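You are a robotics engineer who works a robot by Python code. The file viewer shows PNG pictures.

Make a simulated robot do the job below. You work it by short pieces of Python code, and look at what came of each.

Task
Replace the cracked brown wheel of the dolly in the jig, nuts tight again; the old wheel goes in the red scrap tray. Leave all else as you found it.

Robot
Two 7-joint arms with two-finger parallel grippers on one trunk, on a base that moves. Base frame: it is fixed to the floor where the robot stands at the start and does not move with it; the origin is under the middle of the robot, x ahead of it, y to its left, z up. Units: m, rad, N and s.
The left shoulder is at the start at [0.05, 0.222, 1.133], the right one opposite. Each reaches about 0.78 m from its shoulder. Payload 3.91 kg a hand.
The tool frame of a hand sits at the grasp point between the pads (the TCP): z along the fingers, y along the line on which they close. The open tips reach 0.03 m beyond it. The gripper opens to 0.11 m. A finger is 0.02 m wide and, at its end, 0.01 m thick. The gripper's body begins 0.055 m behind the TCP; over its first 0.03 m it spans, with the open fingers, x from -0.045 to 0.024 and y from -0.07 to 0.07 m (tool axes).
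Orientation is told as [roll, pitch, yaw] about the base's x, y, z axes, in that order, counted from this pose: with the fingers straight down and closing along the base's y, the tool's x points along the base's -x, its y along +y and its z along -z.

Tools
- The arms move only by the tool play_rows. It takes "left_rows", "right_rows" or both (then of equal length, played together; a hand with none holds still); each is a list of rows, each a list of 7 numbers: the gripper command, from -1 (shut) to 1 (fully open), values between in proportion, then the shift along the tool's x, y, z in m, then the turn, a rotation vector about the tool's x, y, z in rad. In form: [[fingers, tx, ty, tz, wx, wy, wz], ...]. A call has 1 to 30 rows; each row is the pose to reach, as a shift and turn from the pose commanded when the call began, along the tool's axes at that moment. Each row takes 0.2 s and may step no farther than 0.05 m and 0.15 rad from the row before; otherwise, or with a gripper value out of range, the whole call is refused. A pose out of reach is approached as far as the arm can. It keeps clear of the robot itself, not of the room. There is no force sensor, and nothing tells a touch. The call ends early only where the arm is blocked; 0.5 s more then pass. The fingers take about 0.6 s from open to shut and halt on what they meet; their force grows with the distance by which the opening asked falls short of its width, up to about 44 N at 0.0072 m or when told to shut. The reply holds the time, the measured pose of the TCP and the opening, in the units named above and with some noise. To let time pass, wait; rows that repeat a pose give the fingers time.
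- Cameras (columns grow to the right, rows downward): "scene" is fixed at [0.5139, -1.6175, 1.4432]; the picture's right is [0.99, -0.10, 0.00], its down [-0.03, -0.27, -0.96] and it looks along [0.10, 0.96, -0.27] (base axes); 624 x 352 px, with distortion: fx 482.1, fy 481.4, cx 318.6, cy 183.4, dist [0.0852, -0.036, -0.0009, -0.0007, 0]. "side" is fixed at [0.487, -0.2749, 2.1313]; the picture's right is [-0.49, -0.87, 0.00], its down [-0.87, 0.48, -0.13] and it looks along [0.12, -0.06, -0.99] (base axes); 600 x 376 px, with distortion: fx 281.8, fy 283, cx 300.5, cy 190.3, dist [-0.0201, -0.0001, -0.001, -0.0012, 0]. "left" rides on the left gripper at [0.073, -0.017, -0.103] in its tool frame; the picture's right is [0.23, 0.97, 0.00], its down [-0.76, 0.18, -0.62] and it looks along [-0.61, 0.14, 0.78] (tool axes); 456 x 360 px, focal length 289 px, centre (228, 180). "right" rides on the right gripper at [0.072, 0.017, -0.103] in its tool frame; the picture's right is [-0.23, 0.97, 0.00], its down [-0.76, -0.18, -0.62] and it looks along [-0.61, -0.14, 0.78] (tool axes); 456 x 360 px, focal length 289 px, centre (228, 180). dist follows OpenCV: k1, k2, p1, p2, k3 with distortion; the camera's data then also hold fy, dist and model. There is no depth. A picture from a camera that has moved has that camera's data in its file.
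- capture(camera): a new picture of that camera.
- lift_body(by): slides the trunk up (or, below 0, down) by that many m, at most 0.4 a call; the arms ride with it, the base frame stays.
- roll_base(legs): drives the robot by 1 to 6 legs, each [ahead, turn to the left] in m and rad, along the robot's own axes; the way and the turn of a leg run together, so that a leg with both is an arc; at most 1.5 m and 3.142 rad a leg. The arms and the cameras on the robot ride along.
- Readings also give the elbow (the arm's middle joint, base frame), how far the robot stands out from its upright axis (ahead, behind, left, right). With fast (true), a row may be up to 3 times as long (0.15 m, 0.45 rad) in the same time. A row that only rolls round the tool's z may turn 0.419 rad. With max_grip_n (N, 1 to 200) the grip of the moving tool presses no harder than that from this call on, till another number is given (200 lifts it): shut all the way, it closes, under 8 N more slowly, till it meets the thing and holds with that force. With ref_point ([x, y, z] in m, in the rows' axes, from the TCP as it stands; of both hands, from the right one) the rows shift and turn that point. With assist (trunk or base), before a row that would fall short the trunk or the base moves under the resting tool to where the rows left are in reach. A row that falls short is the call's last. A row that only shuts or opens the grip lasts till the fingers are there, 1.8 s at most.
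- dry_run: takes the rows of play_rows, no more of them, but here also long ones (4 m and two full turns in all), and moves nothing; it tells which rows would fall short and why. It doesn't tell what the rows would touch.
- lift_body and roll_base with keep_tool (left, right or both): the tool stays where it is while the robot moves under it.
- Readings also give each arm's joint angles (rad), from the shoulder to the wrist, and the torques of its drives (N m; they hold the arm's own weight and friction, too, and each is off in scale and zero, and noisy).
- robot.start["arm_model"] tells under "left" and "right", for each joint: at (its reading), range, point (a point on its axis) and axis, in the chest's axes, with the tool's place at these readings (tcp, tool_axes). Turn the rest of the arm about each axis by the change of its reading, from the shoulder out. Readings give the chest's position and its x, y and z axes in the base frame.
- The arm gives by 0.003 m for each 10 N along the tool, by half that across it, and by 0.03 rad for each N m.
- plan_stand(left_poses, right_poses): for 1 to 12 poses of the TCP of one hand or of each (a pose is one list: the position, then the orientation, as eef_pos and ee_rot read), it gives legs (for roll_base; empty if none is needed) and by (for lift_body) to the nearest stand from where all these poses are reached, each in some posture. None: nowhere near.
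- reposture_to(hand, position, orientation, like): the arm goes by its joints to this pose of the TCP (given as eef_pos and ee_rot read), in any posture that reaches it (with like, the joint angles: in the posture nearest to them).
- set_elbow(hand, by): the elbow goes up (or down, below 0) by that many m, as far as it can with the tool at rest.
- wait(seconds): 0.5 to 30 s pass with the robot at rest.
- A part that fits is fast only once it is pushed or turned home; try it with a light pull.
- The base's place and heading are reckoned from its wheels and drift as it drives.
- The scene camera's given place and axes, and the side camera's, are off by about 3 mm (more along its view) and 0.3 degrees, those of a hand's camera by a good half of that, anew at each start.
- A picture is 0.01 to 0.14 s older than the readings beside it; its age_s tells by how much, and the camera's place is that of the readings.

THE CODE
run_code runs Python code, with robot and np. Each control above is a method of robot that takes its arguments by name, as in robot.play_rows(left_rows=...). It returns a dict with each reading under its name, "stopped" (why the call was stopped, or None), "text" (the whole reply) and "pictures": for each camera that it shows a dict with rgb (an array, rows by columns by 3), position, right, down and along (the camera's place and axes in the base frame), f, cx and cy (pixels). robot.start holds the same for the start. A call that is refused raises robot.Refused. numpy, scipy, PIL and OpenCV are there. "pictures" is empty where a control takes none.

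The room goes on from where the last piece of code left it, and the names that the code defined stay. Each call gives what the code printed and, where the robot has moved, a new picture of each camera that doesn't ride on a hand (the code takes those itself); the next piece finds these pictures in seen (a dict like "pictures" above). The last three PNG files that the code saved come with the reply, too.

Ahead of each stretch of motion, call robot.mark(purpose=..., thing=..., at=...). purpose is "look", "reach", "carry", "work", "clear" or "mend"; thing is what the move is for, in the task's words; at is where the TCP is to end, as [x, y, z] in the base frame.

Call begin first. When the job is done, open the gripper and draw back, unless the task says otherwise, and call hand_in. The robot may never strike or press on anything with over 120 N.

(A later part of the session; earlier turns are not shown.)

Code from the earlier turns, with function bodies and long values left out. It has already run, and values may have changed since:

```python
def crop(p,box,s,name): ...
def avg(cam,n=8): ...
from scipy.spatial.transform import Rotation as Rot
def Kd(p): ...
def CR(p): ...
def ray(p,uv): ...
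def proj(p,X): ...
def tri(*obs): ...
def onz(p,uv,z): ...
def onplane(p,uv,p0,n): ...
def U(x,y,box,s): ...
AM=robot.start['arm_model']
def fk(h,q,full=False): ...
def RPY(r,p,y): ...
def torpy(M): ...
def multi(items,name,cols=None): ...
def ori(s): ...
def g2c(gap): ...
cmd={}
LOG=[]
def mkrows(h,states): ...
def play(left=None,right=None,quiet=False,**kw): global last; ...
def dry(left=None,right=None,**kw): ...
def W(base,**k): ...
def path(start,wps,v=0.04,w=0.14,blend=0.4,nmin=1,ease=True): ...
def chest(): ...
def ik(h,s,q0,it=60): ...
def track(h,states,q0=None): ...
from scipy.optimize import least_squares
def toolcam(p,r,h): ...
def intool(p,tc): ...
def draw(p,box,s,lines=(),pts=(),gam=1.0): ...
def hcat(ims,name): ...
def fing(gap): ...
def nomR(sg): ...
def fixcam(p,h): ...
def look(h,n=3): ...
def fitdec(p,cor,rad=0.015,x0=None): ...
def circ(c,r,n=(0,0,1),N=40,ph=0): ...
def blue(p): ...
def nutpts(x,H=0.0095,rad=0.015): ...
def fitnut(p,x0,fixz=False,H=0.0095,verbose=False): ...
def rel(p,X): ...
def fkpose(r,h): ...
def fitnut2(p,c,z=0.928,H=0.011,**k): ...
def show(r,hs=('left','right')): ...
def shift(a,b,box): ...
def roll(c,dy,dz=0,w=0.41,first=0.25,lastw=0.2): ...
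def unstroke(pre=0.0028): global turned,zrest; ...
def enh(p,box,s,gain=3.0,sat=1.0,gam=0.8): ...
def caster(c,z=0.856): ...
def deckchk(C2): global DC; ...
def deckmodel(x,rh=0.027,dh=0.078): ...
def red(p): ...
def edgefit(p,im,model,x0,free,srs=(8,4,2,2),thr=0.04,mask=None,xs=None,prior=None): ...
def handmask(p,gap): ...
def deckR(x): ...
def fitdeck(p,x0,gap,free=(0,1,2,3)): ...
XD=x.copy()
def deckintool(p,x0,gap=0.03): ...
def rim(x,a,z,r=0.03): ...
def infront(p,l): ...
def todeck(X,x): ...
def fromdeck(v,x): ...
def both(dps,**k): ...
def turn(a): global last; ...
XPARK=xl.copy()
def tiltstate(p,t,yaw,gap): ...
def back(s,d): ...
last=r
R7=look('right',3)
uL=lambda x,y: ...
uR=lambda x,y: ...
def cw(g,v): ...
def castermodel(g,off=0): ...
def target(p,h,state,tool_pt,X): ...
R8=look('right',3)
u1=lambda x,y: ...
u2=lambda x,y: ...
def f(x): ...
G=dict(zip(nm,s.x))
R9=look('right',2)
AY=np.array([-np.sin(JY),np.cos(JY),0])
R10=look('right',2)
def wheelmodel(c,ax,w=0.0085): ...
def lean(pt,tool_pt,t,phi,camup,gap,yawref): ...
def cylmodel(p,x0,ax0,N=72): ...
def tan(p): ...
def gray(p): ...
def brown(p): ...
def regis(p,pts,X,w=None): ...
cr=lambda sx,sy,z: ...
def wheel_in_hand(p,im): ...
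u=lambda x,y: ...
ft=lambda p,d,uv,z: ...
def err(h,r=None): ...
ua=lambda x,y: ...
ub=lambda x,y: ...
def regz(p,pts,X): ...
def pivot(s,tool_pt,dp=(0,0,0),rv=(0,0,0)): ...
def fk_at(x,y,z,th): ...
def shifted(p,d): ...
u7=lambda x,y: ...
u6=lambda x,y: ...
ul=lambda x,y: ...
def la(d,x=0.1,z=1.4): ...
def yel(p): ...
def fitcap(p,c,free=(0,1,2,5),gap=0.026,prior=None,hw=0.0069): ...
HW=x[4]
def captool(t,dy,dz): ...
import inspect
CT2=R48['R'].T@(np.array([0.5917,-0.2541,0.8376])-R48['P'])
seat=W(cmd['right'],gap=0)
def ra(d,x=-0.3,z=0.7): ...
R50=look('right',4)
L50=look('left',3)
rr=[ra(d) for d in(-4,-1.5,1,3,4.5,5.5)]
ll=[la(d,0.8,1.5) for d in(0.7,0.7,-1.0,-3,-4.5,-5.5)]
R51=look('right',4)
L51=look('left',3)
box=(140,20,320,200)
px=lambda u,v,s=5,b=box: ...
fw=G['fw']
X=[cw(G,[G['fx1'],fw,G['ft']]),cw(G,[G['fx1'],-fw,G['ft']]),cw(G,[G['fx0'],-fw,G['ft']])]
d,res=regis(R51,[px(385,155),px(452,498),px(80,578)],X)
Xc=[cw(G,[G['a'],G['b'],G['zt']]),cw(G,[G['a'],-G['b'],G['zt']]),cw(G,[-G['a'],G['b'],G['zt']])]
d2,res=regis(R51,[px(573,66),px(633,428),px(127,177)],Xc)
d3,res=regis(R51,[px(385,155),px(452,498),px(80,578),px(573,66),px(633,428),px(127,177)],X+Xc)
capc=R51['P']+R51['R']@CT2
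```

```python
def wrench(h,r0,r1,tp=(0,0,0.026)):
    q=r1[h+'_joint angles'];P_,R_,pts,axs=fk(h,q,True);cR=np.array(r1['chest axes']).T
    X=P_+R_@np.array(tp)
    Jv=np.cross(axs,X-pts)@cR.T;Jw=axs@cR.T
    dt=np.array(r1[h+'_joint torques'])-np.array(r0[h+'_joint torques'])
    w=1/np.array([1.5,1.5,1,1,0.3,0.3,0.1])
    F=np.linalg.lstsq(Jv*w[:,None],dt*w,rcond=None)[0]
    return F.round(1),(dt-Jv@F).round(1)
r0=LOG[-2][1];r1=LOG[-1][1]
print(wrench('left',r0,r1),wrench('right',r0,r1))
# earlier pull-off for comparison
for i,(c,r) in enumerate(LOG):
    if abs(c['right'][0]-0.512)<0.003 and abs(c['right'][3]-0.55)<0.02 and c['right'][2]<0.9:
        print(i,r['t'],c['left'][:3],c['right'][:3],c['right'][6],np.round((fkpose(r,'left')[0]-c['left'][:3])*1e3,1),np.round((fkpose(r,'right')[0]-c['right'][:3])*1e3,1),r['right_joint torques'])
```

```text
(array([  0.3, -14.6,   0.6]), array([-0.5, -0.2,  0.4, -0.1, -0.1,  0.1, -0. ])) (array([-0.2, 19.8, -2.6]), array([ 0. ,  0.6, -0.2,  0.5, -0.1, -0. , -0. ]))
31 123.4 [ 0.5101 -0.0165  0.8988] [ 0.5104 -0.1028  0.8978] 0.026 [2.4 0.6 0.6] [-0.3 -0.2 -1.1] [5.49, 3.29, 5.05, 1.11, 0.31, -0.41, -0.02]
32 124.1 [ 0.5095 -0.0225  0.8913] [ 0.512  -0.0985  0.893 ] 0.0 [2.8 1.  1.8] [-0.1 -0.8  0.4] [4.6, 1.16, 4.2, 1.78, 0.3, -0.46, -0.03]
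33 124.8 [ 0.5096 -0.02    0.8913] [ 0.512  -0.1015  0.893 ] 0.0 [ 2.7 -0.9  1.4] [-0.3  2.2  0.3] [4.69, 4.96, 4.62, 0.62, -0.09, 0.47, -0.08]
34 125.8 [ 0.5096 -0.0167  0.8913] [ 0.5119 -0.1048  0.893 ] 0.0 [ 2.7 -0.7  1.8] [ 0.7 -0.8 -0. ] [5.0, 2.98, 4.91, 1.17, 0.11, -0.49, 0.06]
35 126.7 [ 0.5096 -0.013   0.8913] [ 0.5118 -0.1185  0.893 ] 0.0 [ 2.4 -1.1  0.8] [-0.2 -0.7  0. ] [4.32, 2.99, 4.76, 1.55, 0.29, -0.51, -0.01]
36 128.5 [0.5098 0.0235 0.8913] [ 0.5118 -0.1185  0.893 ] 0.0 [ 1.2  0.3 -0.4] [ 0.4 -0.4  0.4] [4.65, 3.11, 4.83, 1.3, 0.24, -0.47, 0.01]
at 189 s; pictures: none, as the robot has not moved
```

```python
rr=[ra(d) for d in(7.3,8.8,9.5)]
ll=[la(d,0.8,1.5) for d in(-8.5,-11,-12)]
play(left=ll,right=rr)
print(wrench('left',r0,last),wrench('right',r0,last))
R52=look('right',4);L52=look('left',3)
hcat([draw(R51,(140,20,320,200),5,gam=0.7),draw(R52,(140,20,320,200),5,gam=0.7)],'a.png')
```

```text
left t 189.3 cmd [ 0.5103 -0.0345  0.8928 -0.55    0.0033  4.7064  0.    ] 
    err mm [1.7 9.7 0.1] fk [ 1.3 10.7  0.3] rot err [ 0.029 -0.001 -0.003] [ 0.028 -0.002 -0.004] gap 0.0124 
    q [1.744, -0.021, -1.993, 1.546, -1.038, 0.703, 2.498] tq [12.73, -8.43, 13.66, 0.29, 1.41, -4.25, 0.02]
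right t 189.3 cmd [ 0.5097 -0.0823  0.8981  0.28   -0.0017 -1.5768  0.    ] 
    err mm [ 1.  -8.6  0.5] fk [ 0.9 -8.3  0.2] rot err [-0.034  0.    -0.01 ] [-0.037  0.001 -0.012] gap 0.0131 
    q [1.206, 1.26, -1.353, 2.323, -1.7, 1.311, -0.161] tq [8.0, -5.93, 7.05, 3.85, 1.17, -5.71, -0.01]
(array([  2.2, -23.2,  -1.5]), array([-0.3, -0.5,  0.5, -0. , -0.1,  0.1,  0.1])) (array([ 0.4, 27.1, -3.9]), array([ 0.1,  1.2, -0.2,  0.2, -0. , -0.1, -0. ]))
at 189 s; pictures: scene, side, a.png
```

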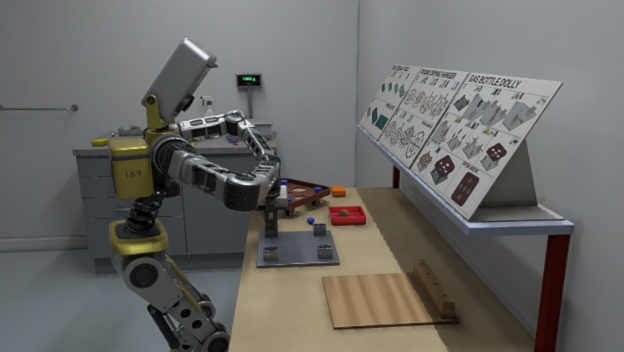

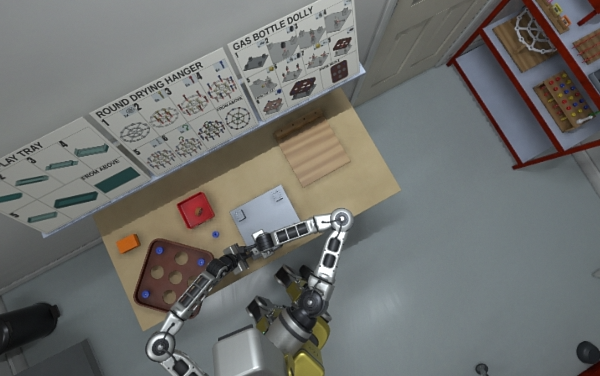

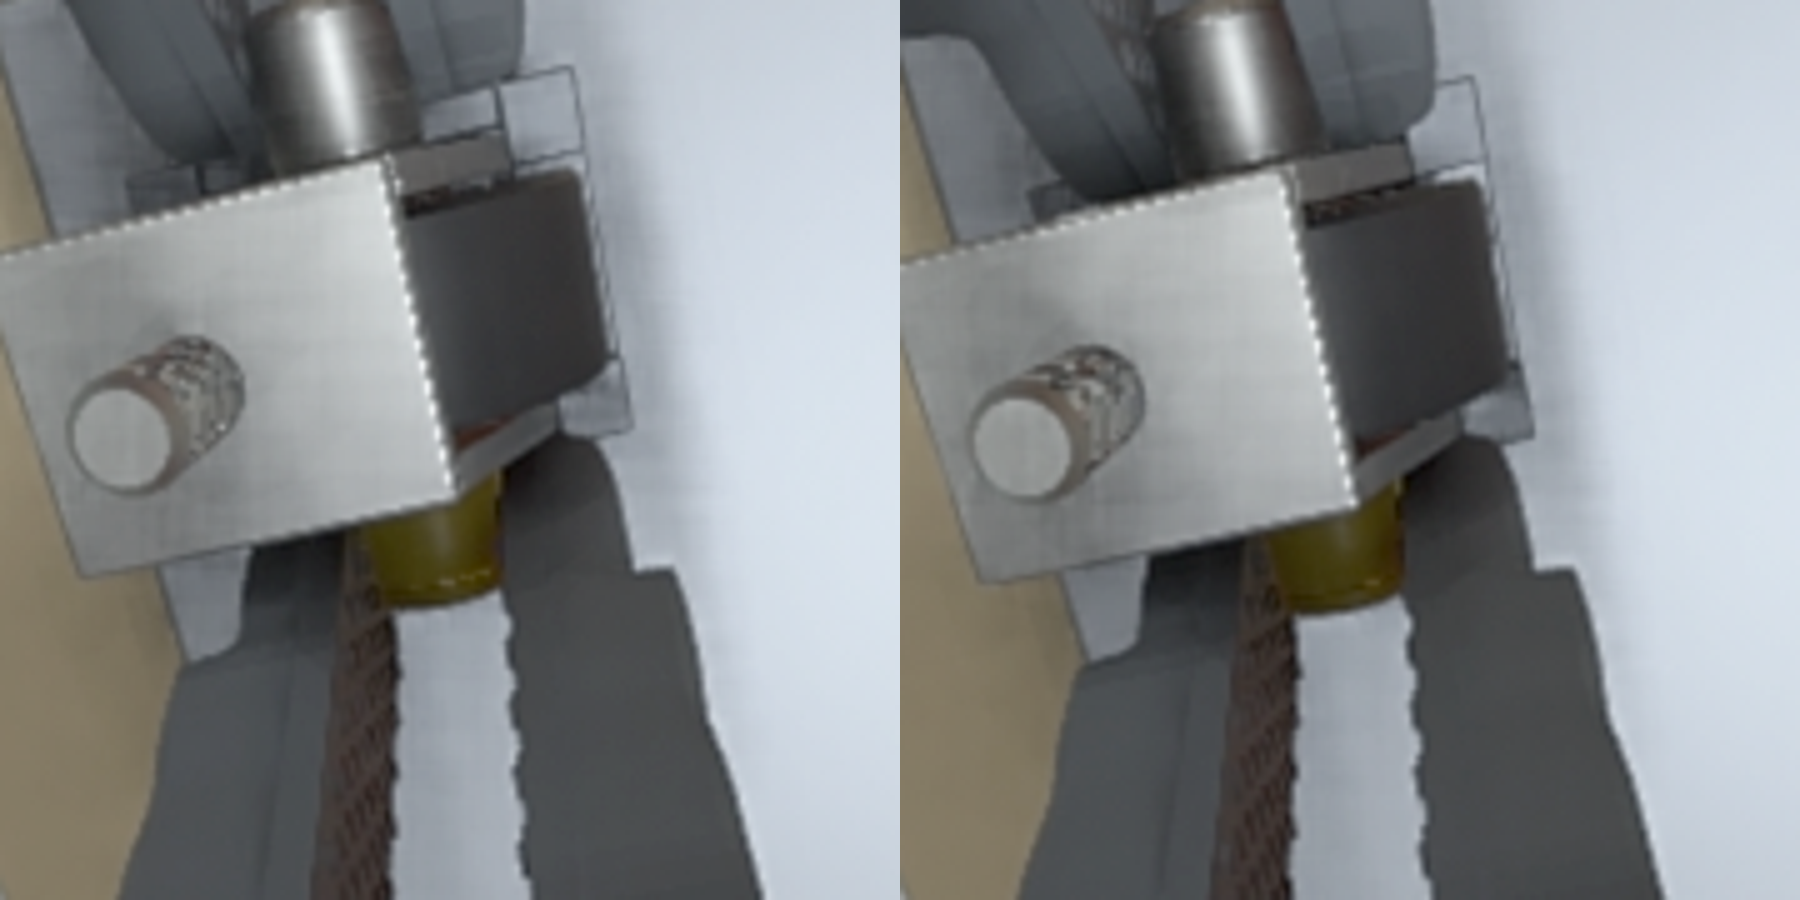

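```python
robot.mark(purpose='work',thing='yellow axle cap',at=ra(-2.7)[:3].tolist())
rr=[ra(d) for d in(6.5,2.5,-0.5,-2.2,-2.7)]
ll=[la(d,0.8,1.5) for d in(-8.5,-3.8,-0.4,1.2,1.7)]
play(left=ll,right=rr)
print(wrench('left',r0,last),wrench('right',r0,last))
R53=look('right',4);L53=look('left',3)
hcat([draw(R53,(140,20,320,200),5,gam=0.7),draw(L53,(140,60,320,240),5,gam=0.7)],'a.png')
```

```text
left t 190.5 cmd [ 0.5103 -0.0208  0.8928 -0.55    0.0033  4.7064  0.    ] 
    err mm [ 0.9 -2.9 -0.5] fk [ 0.8 -2.8 -0.5] rot err [ 0.002 -0.003 -0.005] [ 0.002 -0.005 -0.004] gap 0.0124 
    q [1.735, -0.002, -1.991, 1.562, -1.037, 0.681, 2.485] tq [15.4, 2.95, 4.64, -1.21, -0.03, 0.24, -0.1]
right t 190.5 cmd [ 0.5097 -0.0945  0.8981  0.28   -0.0017 -1.5768  0.    ] 
    err mm [ 0.3  3.1 -0.6] fk [1.  2.6 0.9] rot err [ 0.004 -0.001 -0.001] [ 0.004 -0.001 -0.003] gap 0.0131 
    q [1.194, 1.293, -1.346, 2.332, -1.686, 1.262, -0.197] tq [5.62, 3.73, 4.28, 0.44, -0.04, 0.73, -0.08]
(array([-1.2,  6.3,  1.1]), array([-0.2,  0.9, -0.2,  0.4,  0. , -0.1, -0. ])) (array([ 0.6, -4.5, -1.4]), array([-0.3,  0.4,  0.1,  0.2, -0. , -0. , -0.1]))
at 191 s; pictures: scene, side, a.png
```

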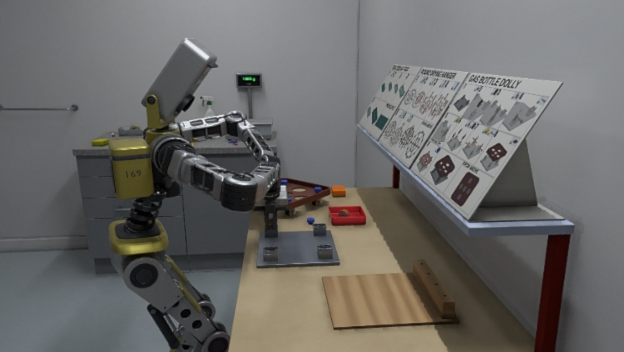

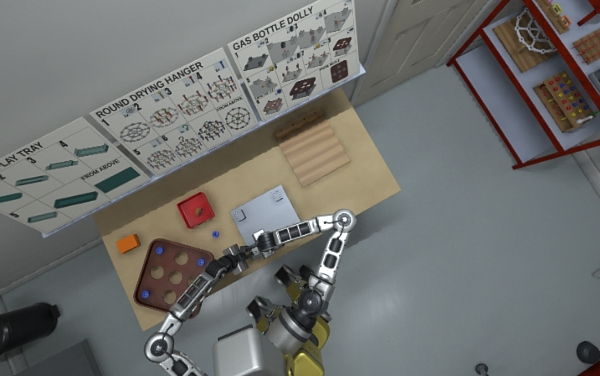

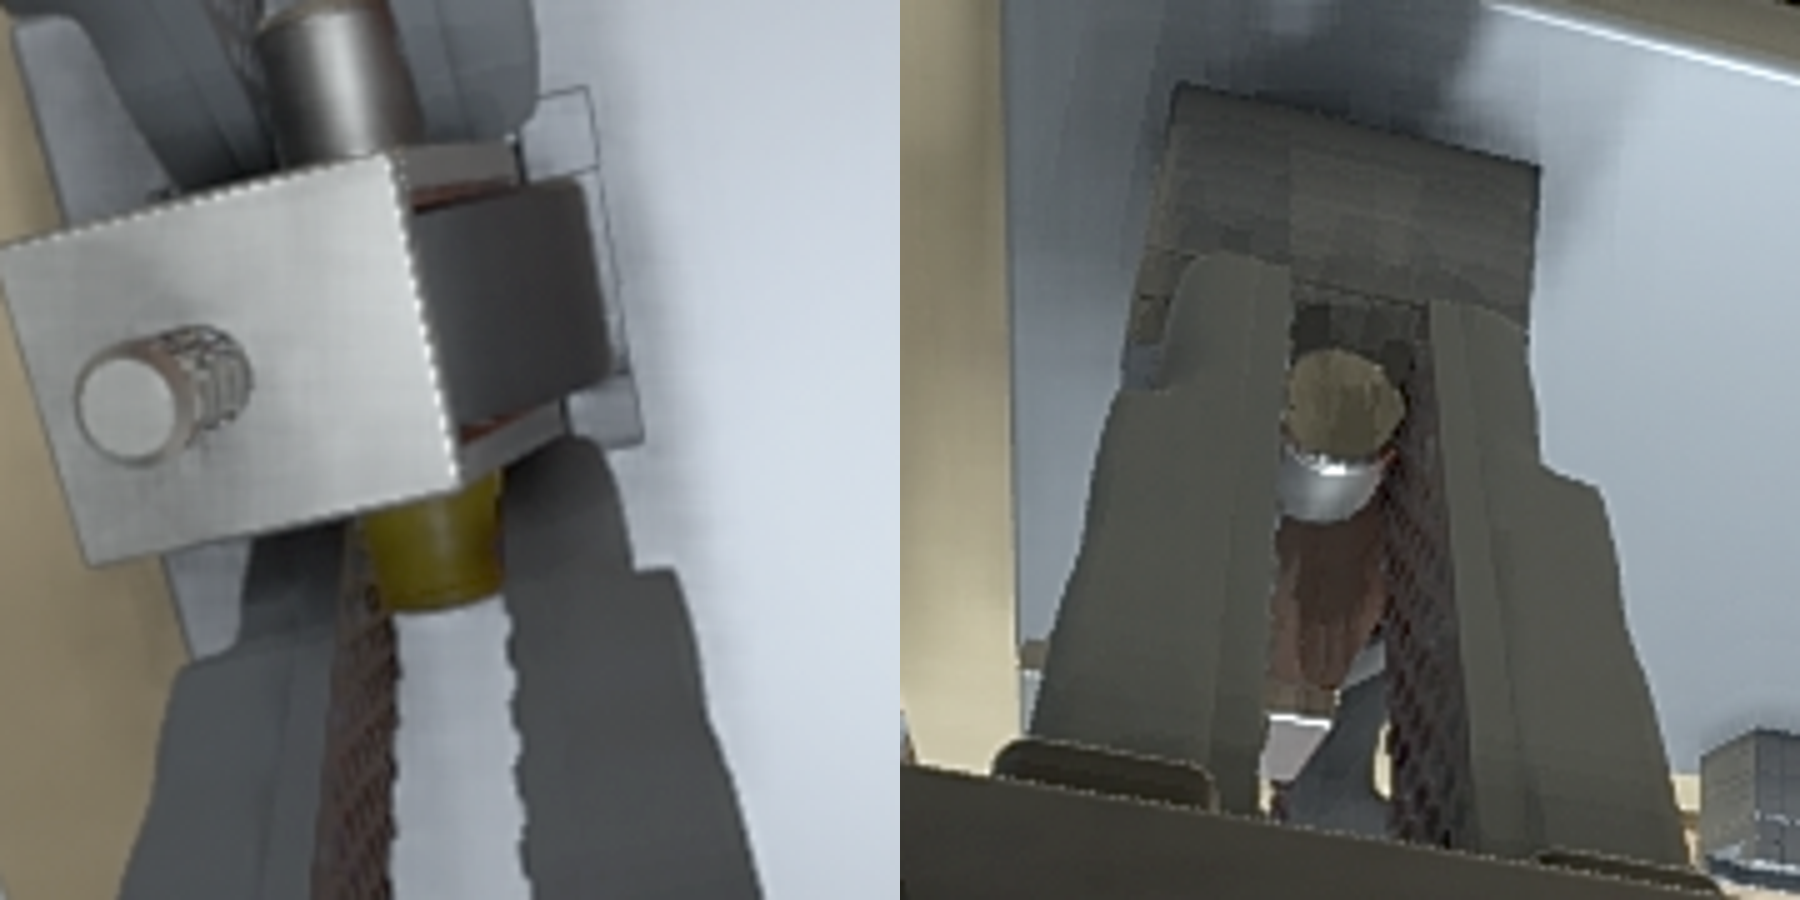

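```python
def chestat(hd,dz=0):
    cp=np.array(last['chest position']);b=np.array(last['robot x, y, heading']);d=hd-b[2]
    Rz=Rot.from_rotvec([0,0,d]).as_matrix();o=np.r_[b[:2],0]
    return Rz@(cp-o)+o+[0,0,dz],Rz@np.array(last['chest axes']).T
def iklim(h,s,hd,q0=None,dz=0,wq=0.002):
    cp,cR=chestat(hd,dz);Pt=cR.T@(s[:3]-cp);Rt=cR.T@ori(s)
    rg=np.array(AM[h]['range']);q0=np.array(last[h+'_joint angles'] if q0 is None else q0)
    def f(q):
        P_,R_=fk(h,q);m=np.minimum(q-rg[:,0],rg[:,1]-q)
        return np.r_[(Pt-P_)*10,3*Rot.from_matrix(Rt@R_.T).as_rotvec(),wq*(q-q0),0.02*np.clip(0.5-m,0,None)]
    q0=np.clip(q0,rg[:,0]+1e-3,rg[:,1]-1e-3)
    so=least_squares(f,q0,bounds=(rg[:,0],rg[:,1]));q=so.x
    return np.round(q,2),round(float(np.linalg.norm(so.fun[:6]))*100,1),round(float(np.minimum(q-rg[:,0],rg[:,1]-q).min()),2)
def gs(x,v,dyaw,gap=0): return np.array([*fromdeck(v,x),0,0,x[3]+dyaw,gap])
XT=XD.copy();XT[:2]=[0.5925,-0.1625];XT[3]=-0.015
XTh=XT.copy();XTh[2]+=0.04
for hd in(0.344,0.2,0.0):
  for dx in (0,-0.04):
    print('hd',hd,'dx',dx)
    for nm,x in(('park',XPARK),('jig',XT),('jigh',XTh)):
        print('  ',nm,iklim('left',gs(x,[dx,0.141,0.033],np.pi),hd),iklim('right',gs(x,[-dx,-0.141,0.033],0),hd))
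```

```text
hd 0.344 dx 0
   park (array([ 1.86,  0.87, -2.07,  1.72, -1.42,  1.28,  1.23]), 0.0, 0.5) (array([ 1.52, -0.18, -1.59,  0.46, -1.59,  1.52, -2.95]), 0.0, 0.05)
   jig (array([ 1.59, -0.4 , -1.57,  0.83, -1.55,  1.57,  0.87]), 1.2, 0.0) (array([ 1.07,  1.63, -1.07,  1.97, -1.54,  1.56, -2.44]), 0.0, 0.45)
   jigh (array([ 1.69, -0.4 , -1.57,  0.82, -1.46,  1.61,  0.87]), 2.2, 0.0) (array([ 0.31,  1.76, -0.28,  1.95, -1.39,  1.54, -2.46]), 0.0, 0.47)
hd 0.344 dx -0.04
   park (array([ 1.88,  0.92, -2.07,  1.89, -1.47,  1.28,  1.36]), 0.0, 0.5) (array([ 1.52, -0.26, -1.61,  0.32, -1.57,  1.47, -3.  ]), 29.9, 0.0)
   jig (array([ 1.65, -0.3 , -1.64,  1.12, -1.46,  1.52,  1.05]), 0.0, 0.1) (array([ 1.55,  1.51, -1.52,  1.8 , -1.57,  1.59, -2.5 ]), 0.0, 0.41)
   jigh (array([ 1.77, -0.3 , -1.66,  1.1 , -1.33,  1.53,  1.03]), 0.0, 0.1) (array([ 2.05,  1.5 , -1.92,  1.78, -1.51,  1.68, -2.5 ]), 0.0, 0.32)
hd 0.2 dx 0
   park (array([ 1.89,  1.14, -2.07,  1.86, -1.5 ,  1.33,  1.28]), 0.0, 0.5) (array([ 1.52, -0.37, -1.62,  0.35, -1.57,  1.47, -3.  ]), 24.4, 0.0)
   jig (array([ 1.65, -0.17, -1.67,  1.07, -1.45,  1.51,  1.02]), 0.0, 0.23) (array([ 1.75,  1.36, -1.75,  1.86, -1.54,  1.55, -2.43]), 0.0, 0.45)
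   jigh (array([ 1.77, -0.18, -1.7 ,  1.05, -1.32,  1.53,  1.  ]), 0.0, 0.22) (array([ 2.14,  1.33, -2.07,  1.85, -1.43,  1.59, -2.44]), 0.0, 0.42)
hd 0.2 dx -0.04
   park (array([ 1.9 ,  1.18, -2.07,  2.02, -1.54,  1.34,  1.4 ]), 0.0, 0.49) (array([ 1.52, -0.4 , -1.63,  0.31, -1.57,  1.42, -3.  ]), 57.4, 0.0)
   jig (array([ 1.66, -0.1 , -1.66,  1.3 , -1.46,  1.5 ,  1.18]), 0.0, 0.31) (array([ 1.73,  1.25, -1.75,  1.68, -1.52,  1.54, -2.5 ]), 0.0, 0.47)
   jigh (array([ 1.78, -0.1 , -1.67,  1.29, -1.34,  1.51,  1.16]), 0.0, 0.3) (array([ 2.05,  1.22, -2.02,  1.67, -1.41,  1.56, -2.51]), 0.0, 0.45)
hd 0.0 dx 0
   park (array([ 1.85,  1.52, -1.97,  2.02, -1.61,  1.46,  1.29]), 0.0, 0.5) (array([ 1.5 , -0.4 , -1.57,  0.57, -1.64,  1.41, -2.97]), 70.3, 0.0)
   jig (array([ 1.84,  0.09, -1.93,  1.35, -1.22,  1.31,  1.15]), 0.0, 0.49) (array([ 1.69,  1.01, -1.71,  1.68, -1.51,  1.53, -2.46]), 0.0, 0.48)
   jigh (array([ 1.92,  0.09, -1.91,  1.34, -1.16,  1.38,  1.13]), 0.0, 0.49) (array([ 1.9 ,  0.99, -1.87,  1.67, -1.39,  1.54, -2.48]), 0.0, 0.47)
hd 0.0 dx -0.04
   park (array([ 1.81,  1.57, -1.92,  2.17, -1.64,  1.47,  1.4 ]), 0.0, 0.34) (array([ 1.5 , -0.4 , -1.57,  0.56, -1.64,  1.35, -2.98]), 104.1, 0.0)
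   jig (array([ 1.94,  0.11, -2.  ,  1.54, -1.17,  1.22,  1.27]), 0.0, 0.51) (array([ 1.67,  0.9 , -1.7 ,  1.48, -1.5 ,  1.53, -2.55]), 0.0, 0.45)
   jigh (array([ 1.99,  0.13, -1.94,  1.53, -1.13,  1.31,  1.25]), 0.0, 0.53) (array([ 1.84,  0.88, -1.83,  1.47, -1.39,  1.54, -2.57]), 0.0, 0.44)
at 191 s; pictures: none, as the robot has not moved
```

```python
prev=None
for c,r in LOG:
    b=tuple(np.round(r['robot x, y, heading'],2))
    if b!=prev: print(r['t'],r['robot x, y, heading']);prev=b
GL=np.array([0.005,0.141,0.033]);GR=np.array([0.007,-0.141,0.033])
for hd in(0.6,0.7,0.8):
    print(hd,iklim('left',gs(XPARK,GL,np.pi),hd),iklim('right',gs(XPARK,GR,0),hd))
def unturn(s,a):
    o=np.r_[last['robot x, y, heading'][:2],0];Rz=Rot.from_rotvec([0,0,-a]).as_matrix();t=s.copy()
    t[:3]=Rz@(s[:3]-o)+o;t[3:5]=Rz[:2,:2]@s[3:5];t[5]-=a;return t
a=0.7-0.344
upL=unturn(W(gs(XPARK,GL,np.pi,0.03),dz=0.06),a);upR=unturn(W(gs(XPARK,GR,0,0.03),dz=0.06),a);print(upL,upR)
l0=W(la(-0.8,0.8,1.5),gap=0.03);r0_=W(ra(0),gap=0.03)
sl=path(l0,[back(l0,0.03),W(back(l0,0.1),dz=0.01,a=-0.45),upL],v=0.04,blend=0.45)
sr=path(r0_,[back(r0_,0.03),W(back(r0_,0.085),dx=0.02,dyaw=0.1),upR],v=0.04,w=0.145,blend=0.45)
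print(len(sl),len(sr))
print(dry(left=sl,right=sr))
print(track('right',sr)[::3].round(2));print(track('left',sl)[::3].round(2))
```

```text
8.0 [0.1289, 0.0012, 0.002]
108.3 [0.1282, 0.0023, 0.834]
121.9 [0.1216, 0.0008, 0.346]
123.4 [0.1216, 0.0008, 0.344]
124.8 [0.1216, 0.0008, 0.346]
125.8 [0.1216, 0.0008, 0.344]
131.3 [0.1216, 0.0008, 0.346]
133.6 [0.1216, 0.0008, 0.344]
161.4 [0.1216, 0.0008, 0.346]
162.1 [0.1216, 0.0008, 0.344]
176.0 [0.1216, 0.0008, 0.346]
177.5 [0.1216, 0.0008, 0.344]
178.6 [0.1216, 0.0008, 0.346]
182.0 [0.1216, 0.0008, 0.344]
0.6 (array([ 1.82,  0.43, -2.07,  1.4 , -1.27,  1.23,  1.06]), 0.0, 0.5) (array([ 1.52,  0.36, -1.6 ,  1.04, -1.59,  1.51, -2.65]), 0.0, 0.35)
0.7 (array([ 1.8 ,  0.26, -2.07,  1.27, -1.21,  1.24,  0.98]), 0.0, 0.5) (array([ 1.52,  0.55, -1.59,  1.21, -1.6 ,  1.51, -2.57]), 0.0, 0.43)
0.8 (array([ 1.77,  0.1 , -2.05,  1.11, -1.17,  1.26,  0.9 ]), 0.0, 0.5) (array([ 1.51,  0.73, -1.58,  1.35, -1.6 ,  1.51, -2.51]), 0.0, 0.49)
[0.5943 0.2548 0.9648 0.     0.     3.581  0.03  ] [0.7161 0.0005 0.9649 0.     0.     0.4394 0.03  ]
13 17
every row is in reach
[[ 1.24  1.32 -1.31  2.35 -1.61  1.31 -0.21  0.  ]
 [ 1.38  1.25 -1.22  2.18 -1.45  1.51 -0.61  0.  ]
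 [ 1.4   1.07 -1.24  1.99 -1.52  1.59 -1.04  0.  ]
 [ 1.43  0.9  -1.28  1.78 -1.57  1.65 -1.51  0.  ]
 [ 1.47  0.73 -1.32  1.53 -1.63  1.69 -2.01  0.  ]
 [ 1.51  0.56 -1.37  1.25 -1.67  1.71 -2.51  0.  ]]
[[ 1.77  0.05 -1.97  1.6  -1.01  0.72  2.48  0.  ]
 [ 1.93  0.18 -1.89  1.62 -0.95  1.    2.32  0.  ]
 [ 1.9   0.25 -1.9   1.52 -1.04  1.18  1.85  0.  ]
 [ 1.88  0.29 -1.92  1.39 -1.14  1.32  1.35  0.  ]
 [ 1.86  0.29 -1.95  1.27 -1.22  1.39  0.98  0.  ]]
at 191 s; pictures: scene, side
```

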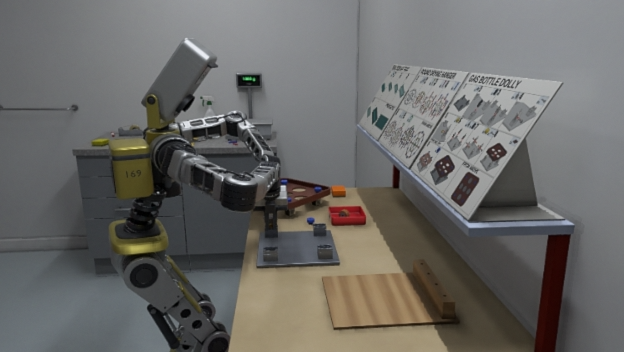

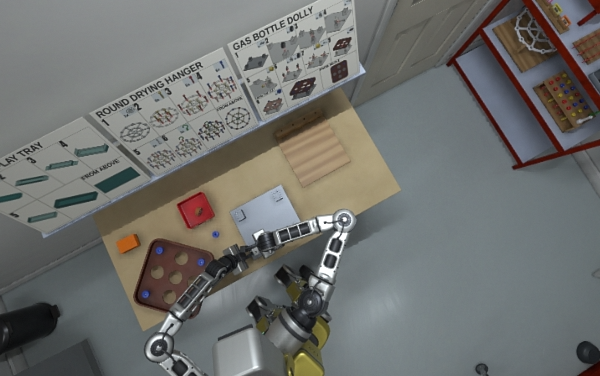

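```python
robot.mark(purpose='clear',thing='axle and yellow cap',at=r0_[:3].tolist())
play(left=[W(l0,gap=0),l0],right=[W(r0_,gap=0),r0_])
R54=look('right',4);L54=look('left',3)
hcat([draw(R54,(140,20,320,200),5,gam=0.7),draw(L54,(140,60,320,240),5,gam=0.7)],'a.png')
```

```text
left t 191.5 cmd [ 0.5103 -0.0233  0.8928 -0.55    0.0033  4.7064  0.03  ] 
    err mm [ 1.  -0.1 -0.4] fk [ 0.9  0.  -0.6] rot err [-0.001 -0.004 -0.003] [-0.    -0.003 -0.002] gap 0.03 
    q [1.733, 0.0, -1.99, 1.562, -1.037, 0.681, 2.485] tq [15.48, 0.67, 6.1, -0.72, 0.27, -0.54, -0.1]
right t 191.5 cmd [ 0.5097 -0.0918  0.8981  0.28   -0.0017 -1.5768  0.03  ] 
    err mm [-0.2  1.7 -0.7] fk [0.6 1.7 0.5] rot err [-0.005  0.001 -0.001] [-0.003  0.001 -0.001] gap 0.0301 
    q [1.196, 1.281, -1.347, 2.33, -1.689, 1.272, -0.188] tq [6.94, 2.56, 5.02, 1.37, 0.09, -0.27, 0.01]
at 192 s; pictures: scene, side, a.png
```

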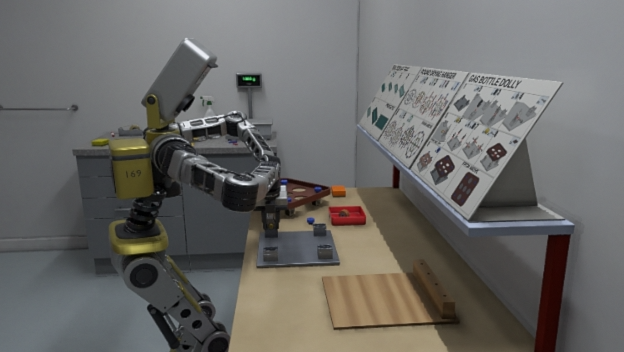

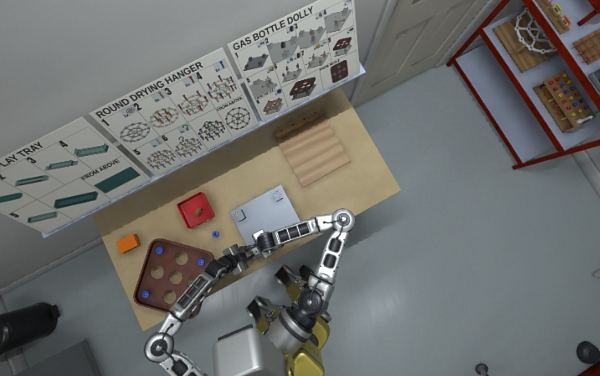

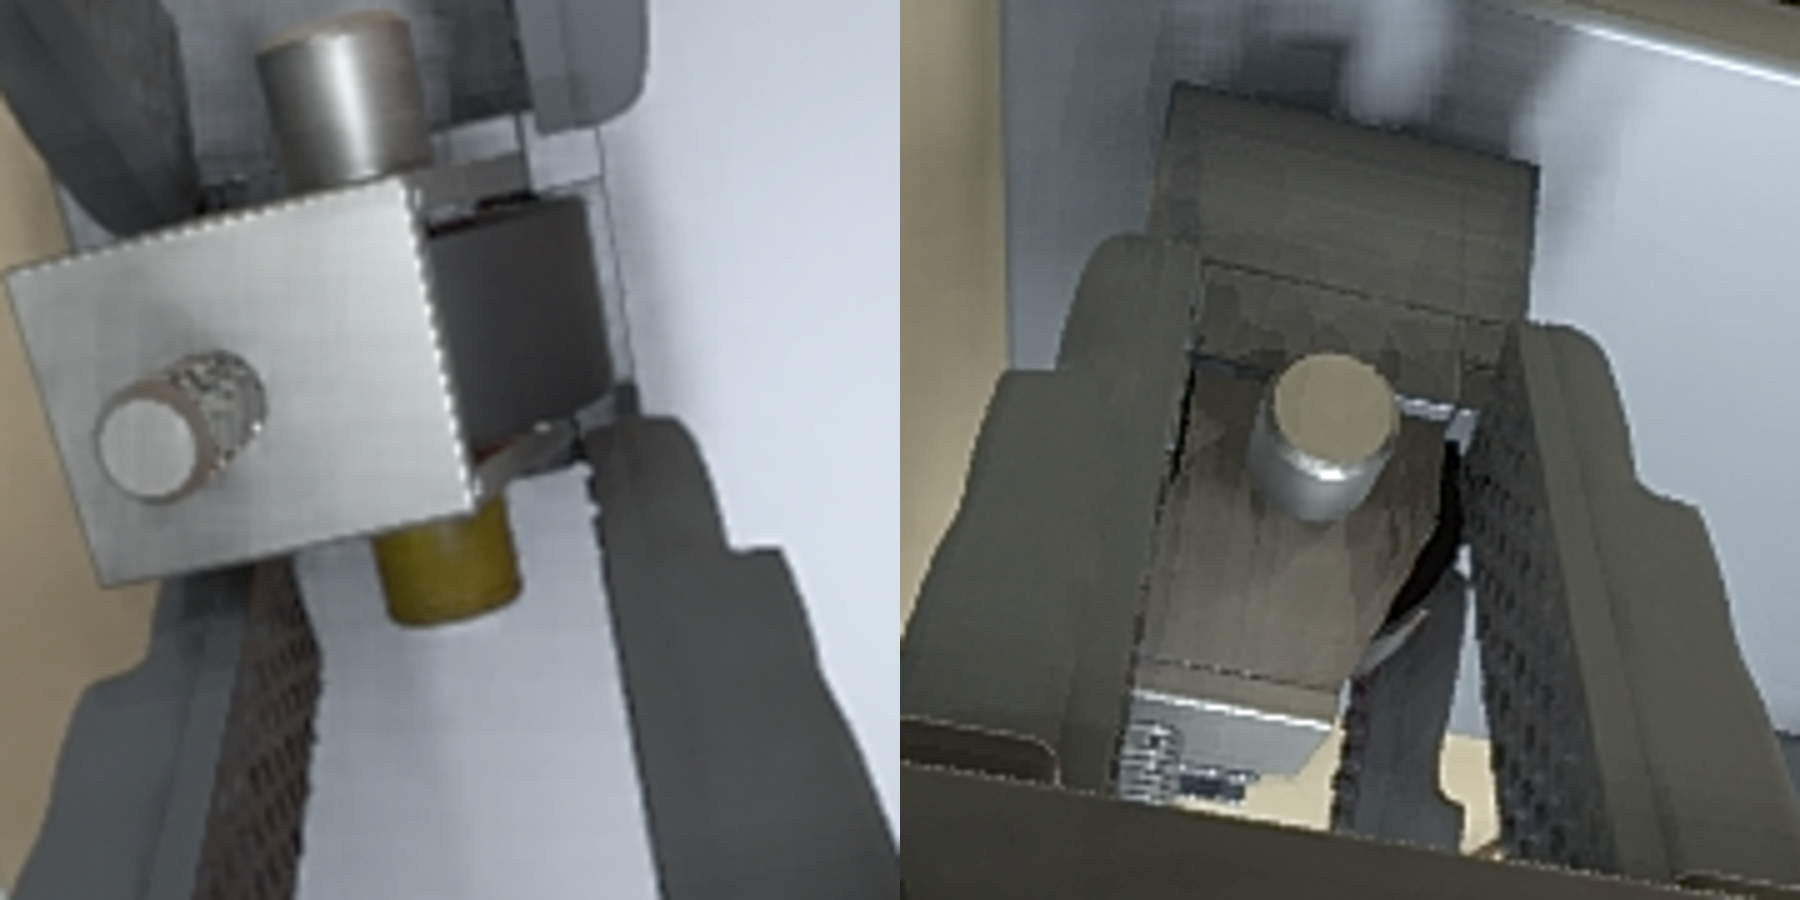

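```python
d,res=regis(R54,[px(408,176),px(474,508),px(103,588),px(8,270)],X+[cw(G,[G['fx0'],fw,G['ft']])]);print(d,res)
m=castermodel(G,d)
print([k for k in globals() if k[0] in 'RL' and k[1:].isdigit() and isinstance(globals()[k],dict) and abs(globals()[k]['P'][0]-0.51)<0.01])
hcat([draw(R54,(170,10,280,160),8,lines=m[2:7],gam=0.7),draw(R54,(170,10,280,160),8,gam=0.7)],'a.png')
```

```text
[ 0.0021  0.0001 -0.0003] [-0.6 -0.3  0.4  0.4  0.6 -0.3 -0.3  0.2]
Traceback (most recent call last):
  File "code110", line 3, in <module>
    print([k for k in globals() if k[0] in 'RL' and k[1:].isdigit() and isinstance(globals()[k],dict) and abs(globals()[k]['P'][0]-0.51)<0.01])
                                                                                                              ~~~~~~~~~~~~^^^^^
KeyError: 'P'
at 192 s; pictures: none, as the robot has not moved
```

```python
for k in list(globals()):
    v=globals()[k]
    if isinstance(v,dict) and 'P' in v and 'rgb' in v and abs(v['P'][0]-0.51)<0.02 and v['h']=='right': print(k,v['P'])
hcat([draw(R54,(170,10,280,160),8,lines=m[2:7],gam=0.7),draw(R54,(170,10,280,160),8,gam=0.7)],'a.png')
```

```text
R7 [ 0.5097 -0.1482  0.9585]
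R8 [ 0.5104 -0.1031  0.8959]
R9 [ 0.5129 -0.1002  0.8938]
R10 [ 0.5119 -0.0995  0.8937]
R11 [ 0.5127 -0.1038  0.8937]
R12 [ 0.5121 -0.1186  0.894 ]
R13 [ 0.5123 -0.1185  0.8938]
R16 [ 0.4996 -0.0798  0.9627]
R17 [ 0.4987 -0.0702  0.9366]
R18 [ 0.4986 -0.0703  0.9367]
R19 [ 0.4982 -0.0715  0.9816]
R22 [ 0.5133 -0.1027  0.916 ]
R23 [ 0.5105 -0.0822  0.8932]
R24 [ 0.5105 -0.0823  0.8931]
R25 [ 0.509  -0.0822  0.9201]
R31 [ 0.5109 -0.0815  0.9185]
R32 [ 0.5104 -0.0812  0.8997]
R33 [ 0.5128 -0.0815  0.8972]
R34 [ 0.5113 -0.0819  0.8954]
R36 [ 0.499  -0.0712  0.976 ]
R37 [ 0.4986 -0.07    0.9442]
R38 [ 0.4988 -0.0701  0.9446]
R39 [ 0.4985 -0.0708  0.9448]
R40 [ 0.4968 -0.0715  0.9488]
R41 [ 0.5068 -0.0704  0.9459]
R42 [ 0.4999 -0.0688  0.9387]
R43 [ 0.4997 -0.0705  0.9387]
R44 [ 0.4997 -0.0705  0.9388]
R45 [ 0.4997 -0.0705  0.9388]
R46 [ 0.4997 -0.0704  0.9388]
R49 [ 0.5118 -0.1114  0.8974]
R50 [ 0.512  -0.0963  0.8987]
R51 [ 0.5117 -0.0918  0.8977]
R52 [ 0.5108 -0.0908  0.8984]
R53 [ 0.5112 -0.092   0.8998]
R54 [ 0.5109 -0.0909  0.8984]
at 192 s; pictures: a.png
```

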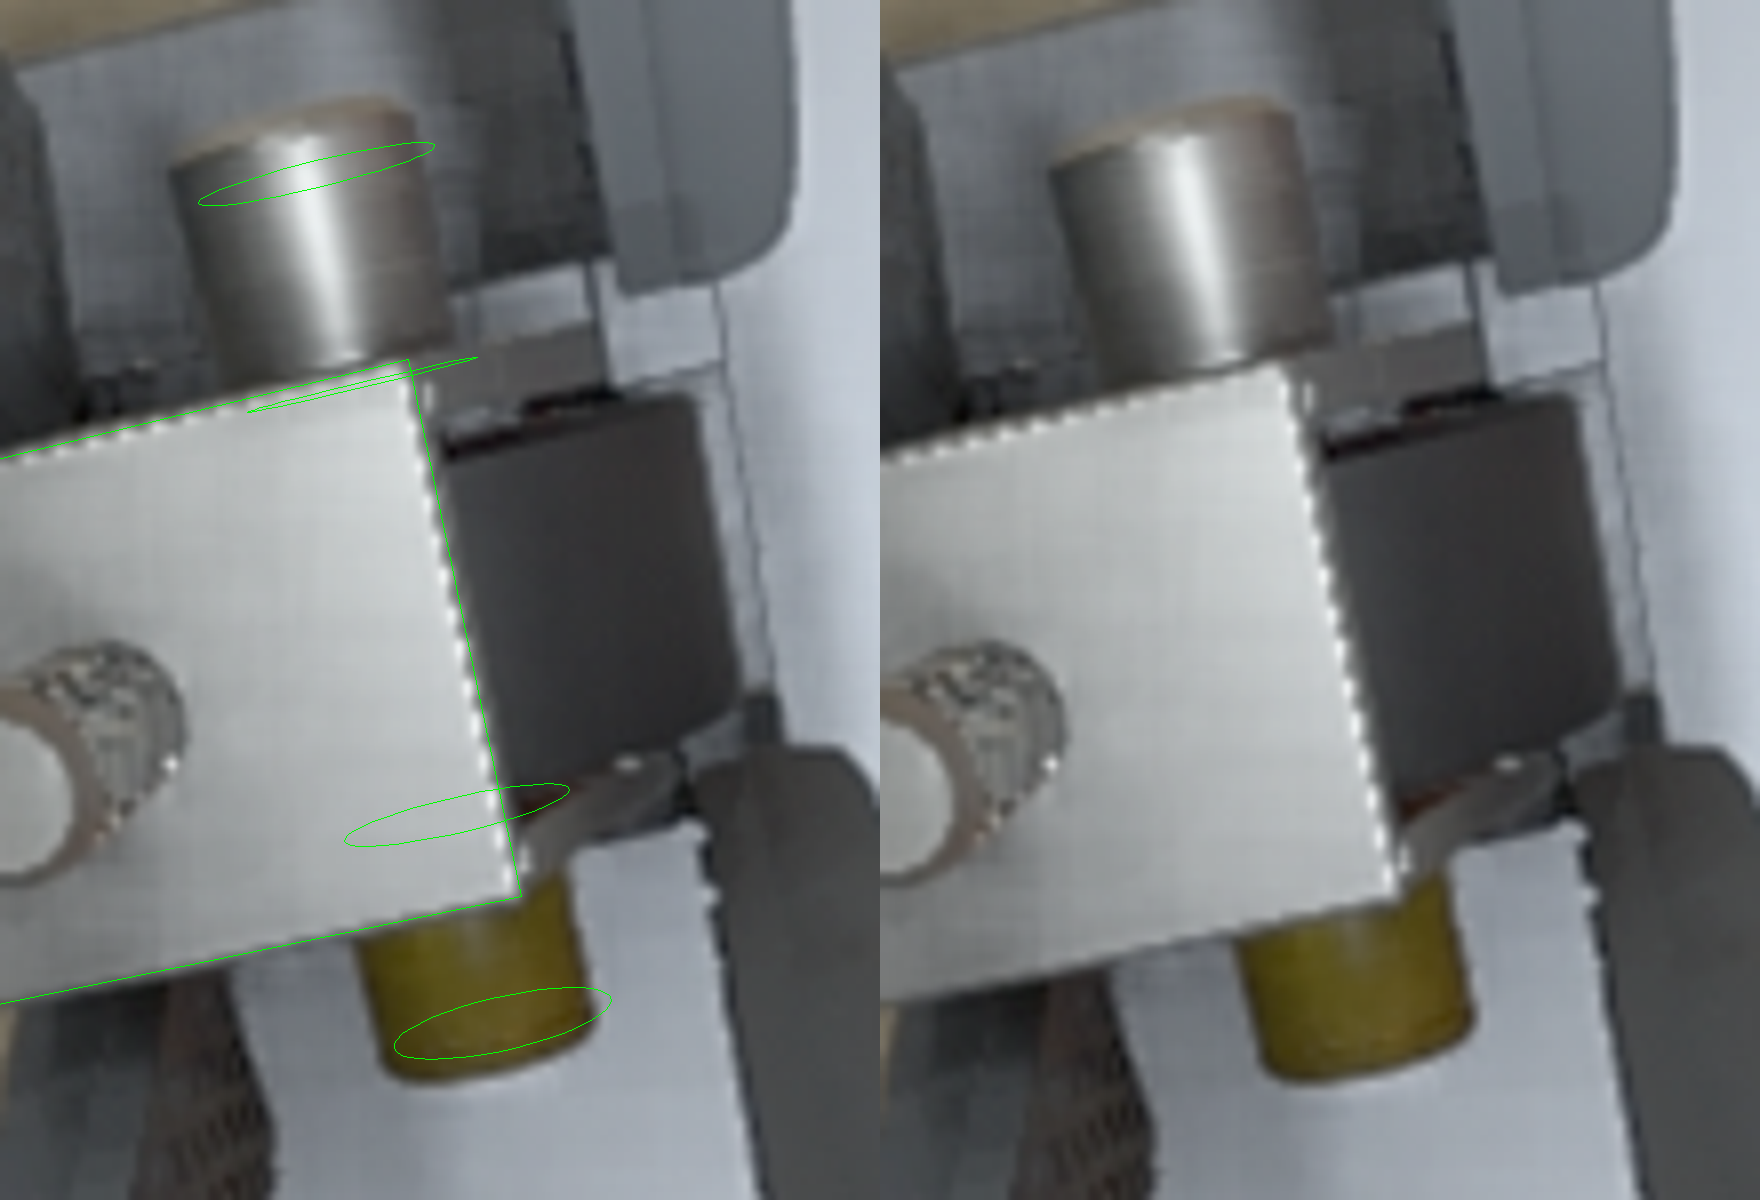

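```python
m0=castermodel(G,0)
hcat([draw(R8,(150,0,300,200),6,lines=m0[2:7],gam=0.7),draw(R9,(150,0,300,200),6,gam=0.7)],'a.png')
hcat([draw(R7,(150,60,300,260),6,gam=0.7),draw(R10,(150,0,300,200),6,gam=0.7)],'b.png')
```

```text
at 192 s; pictures: a.png, b.png
```

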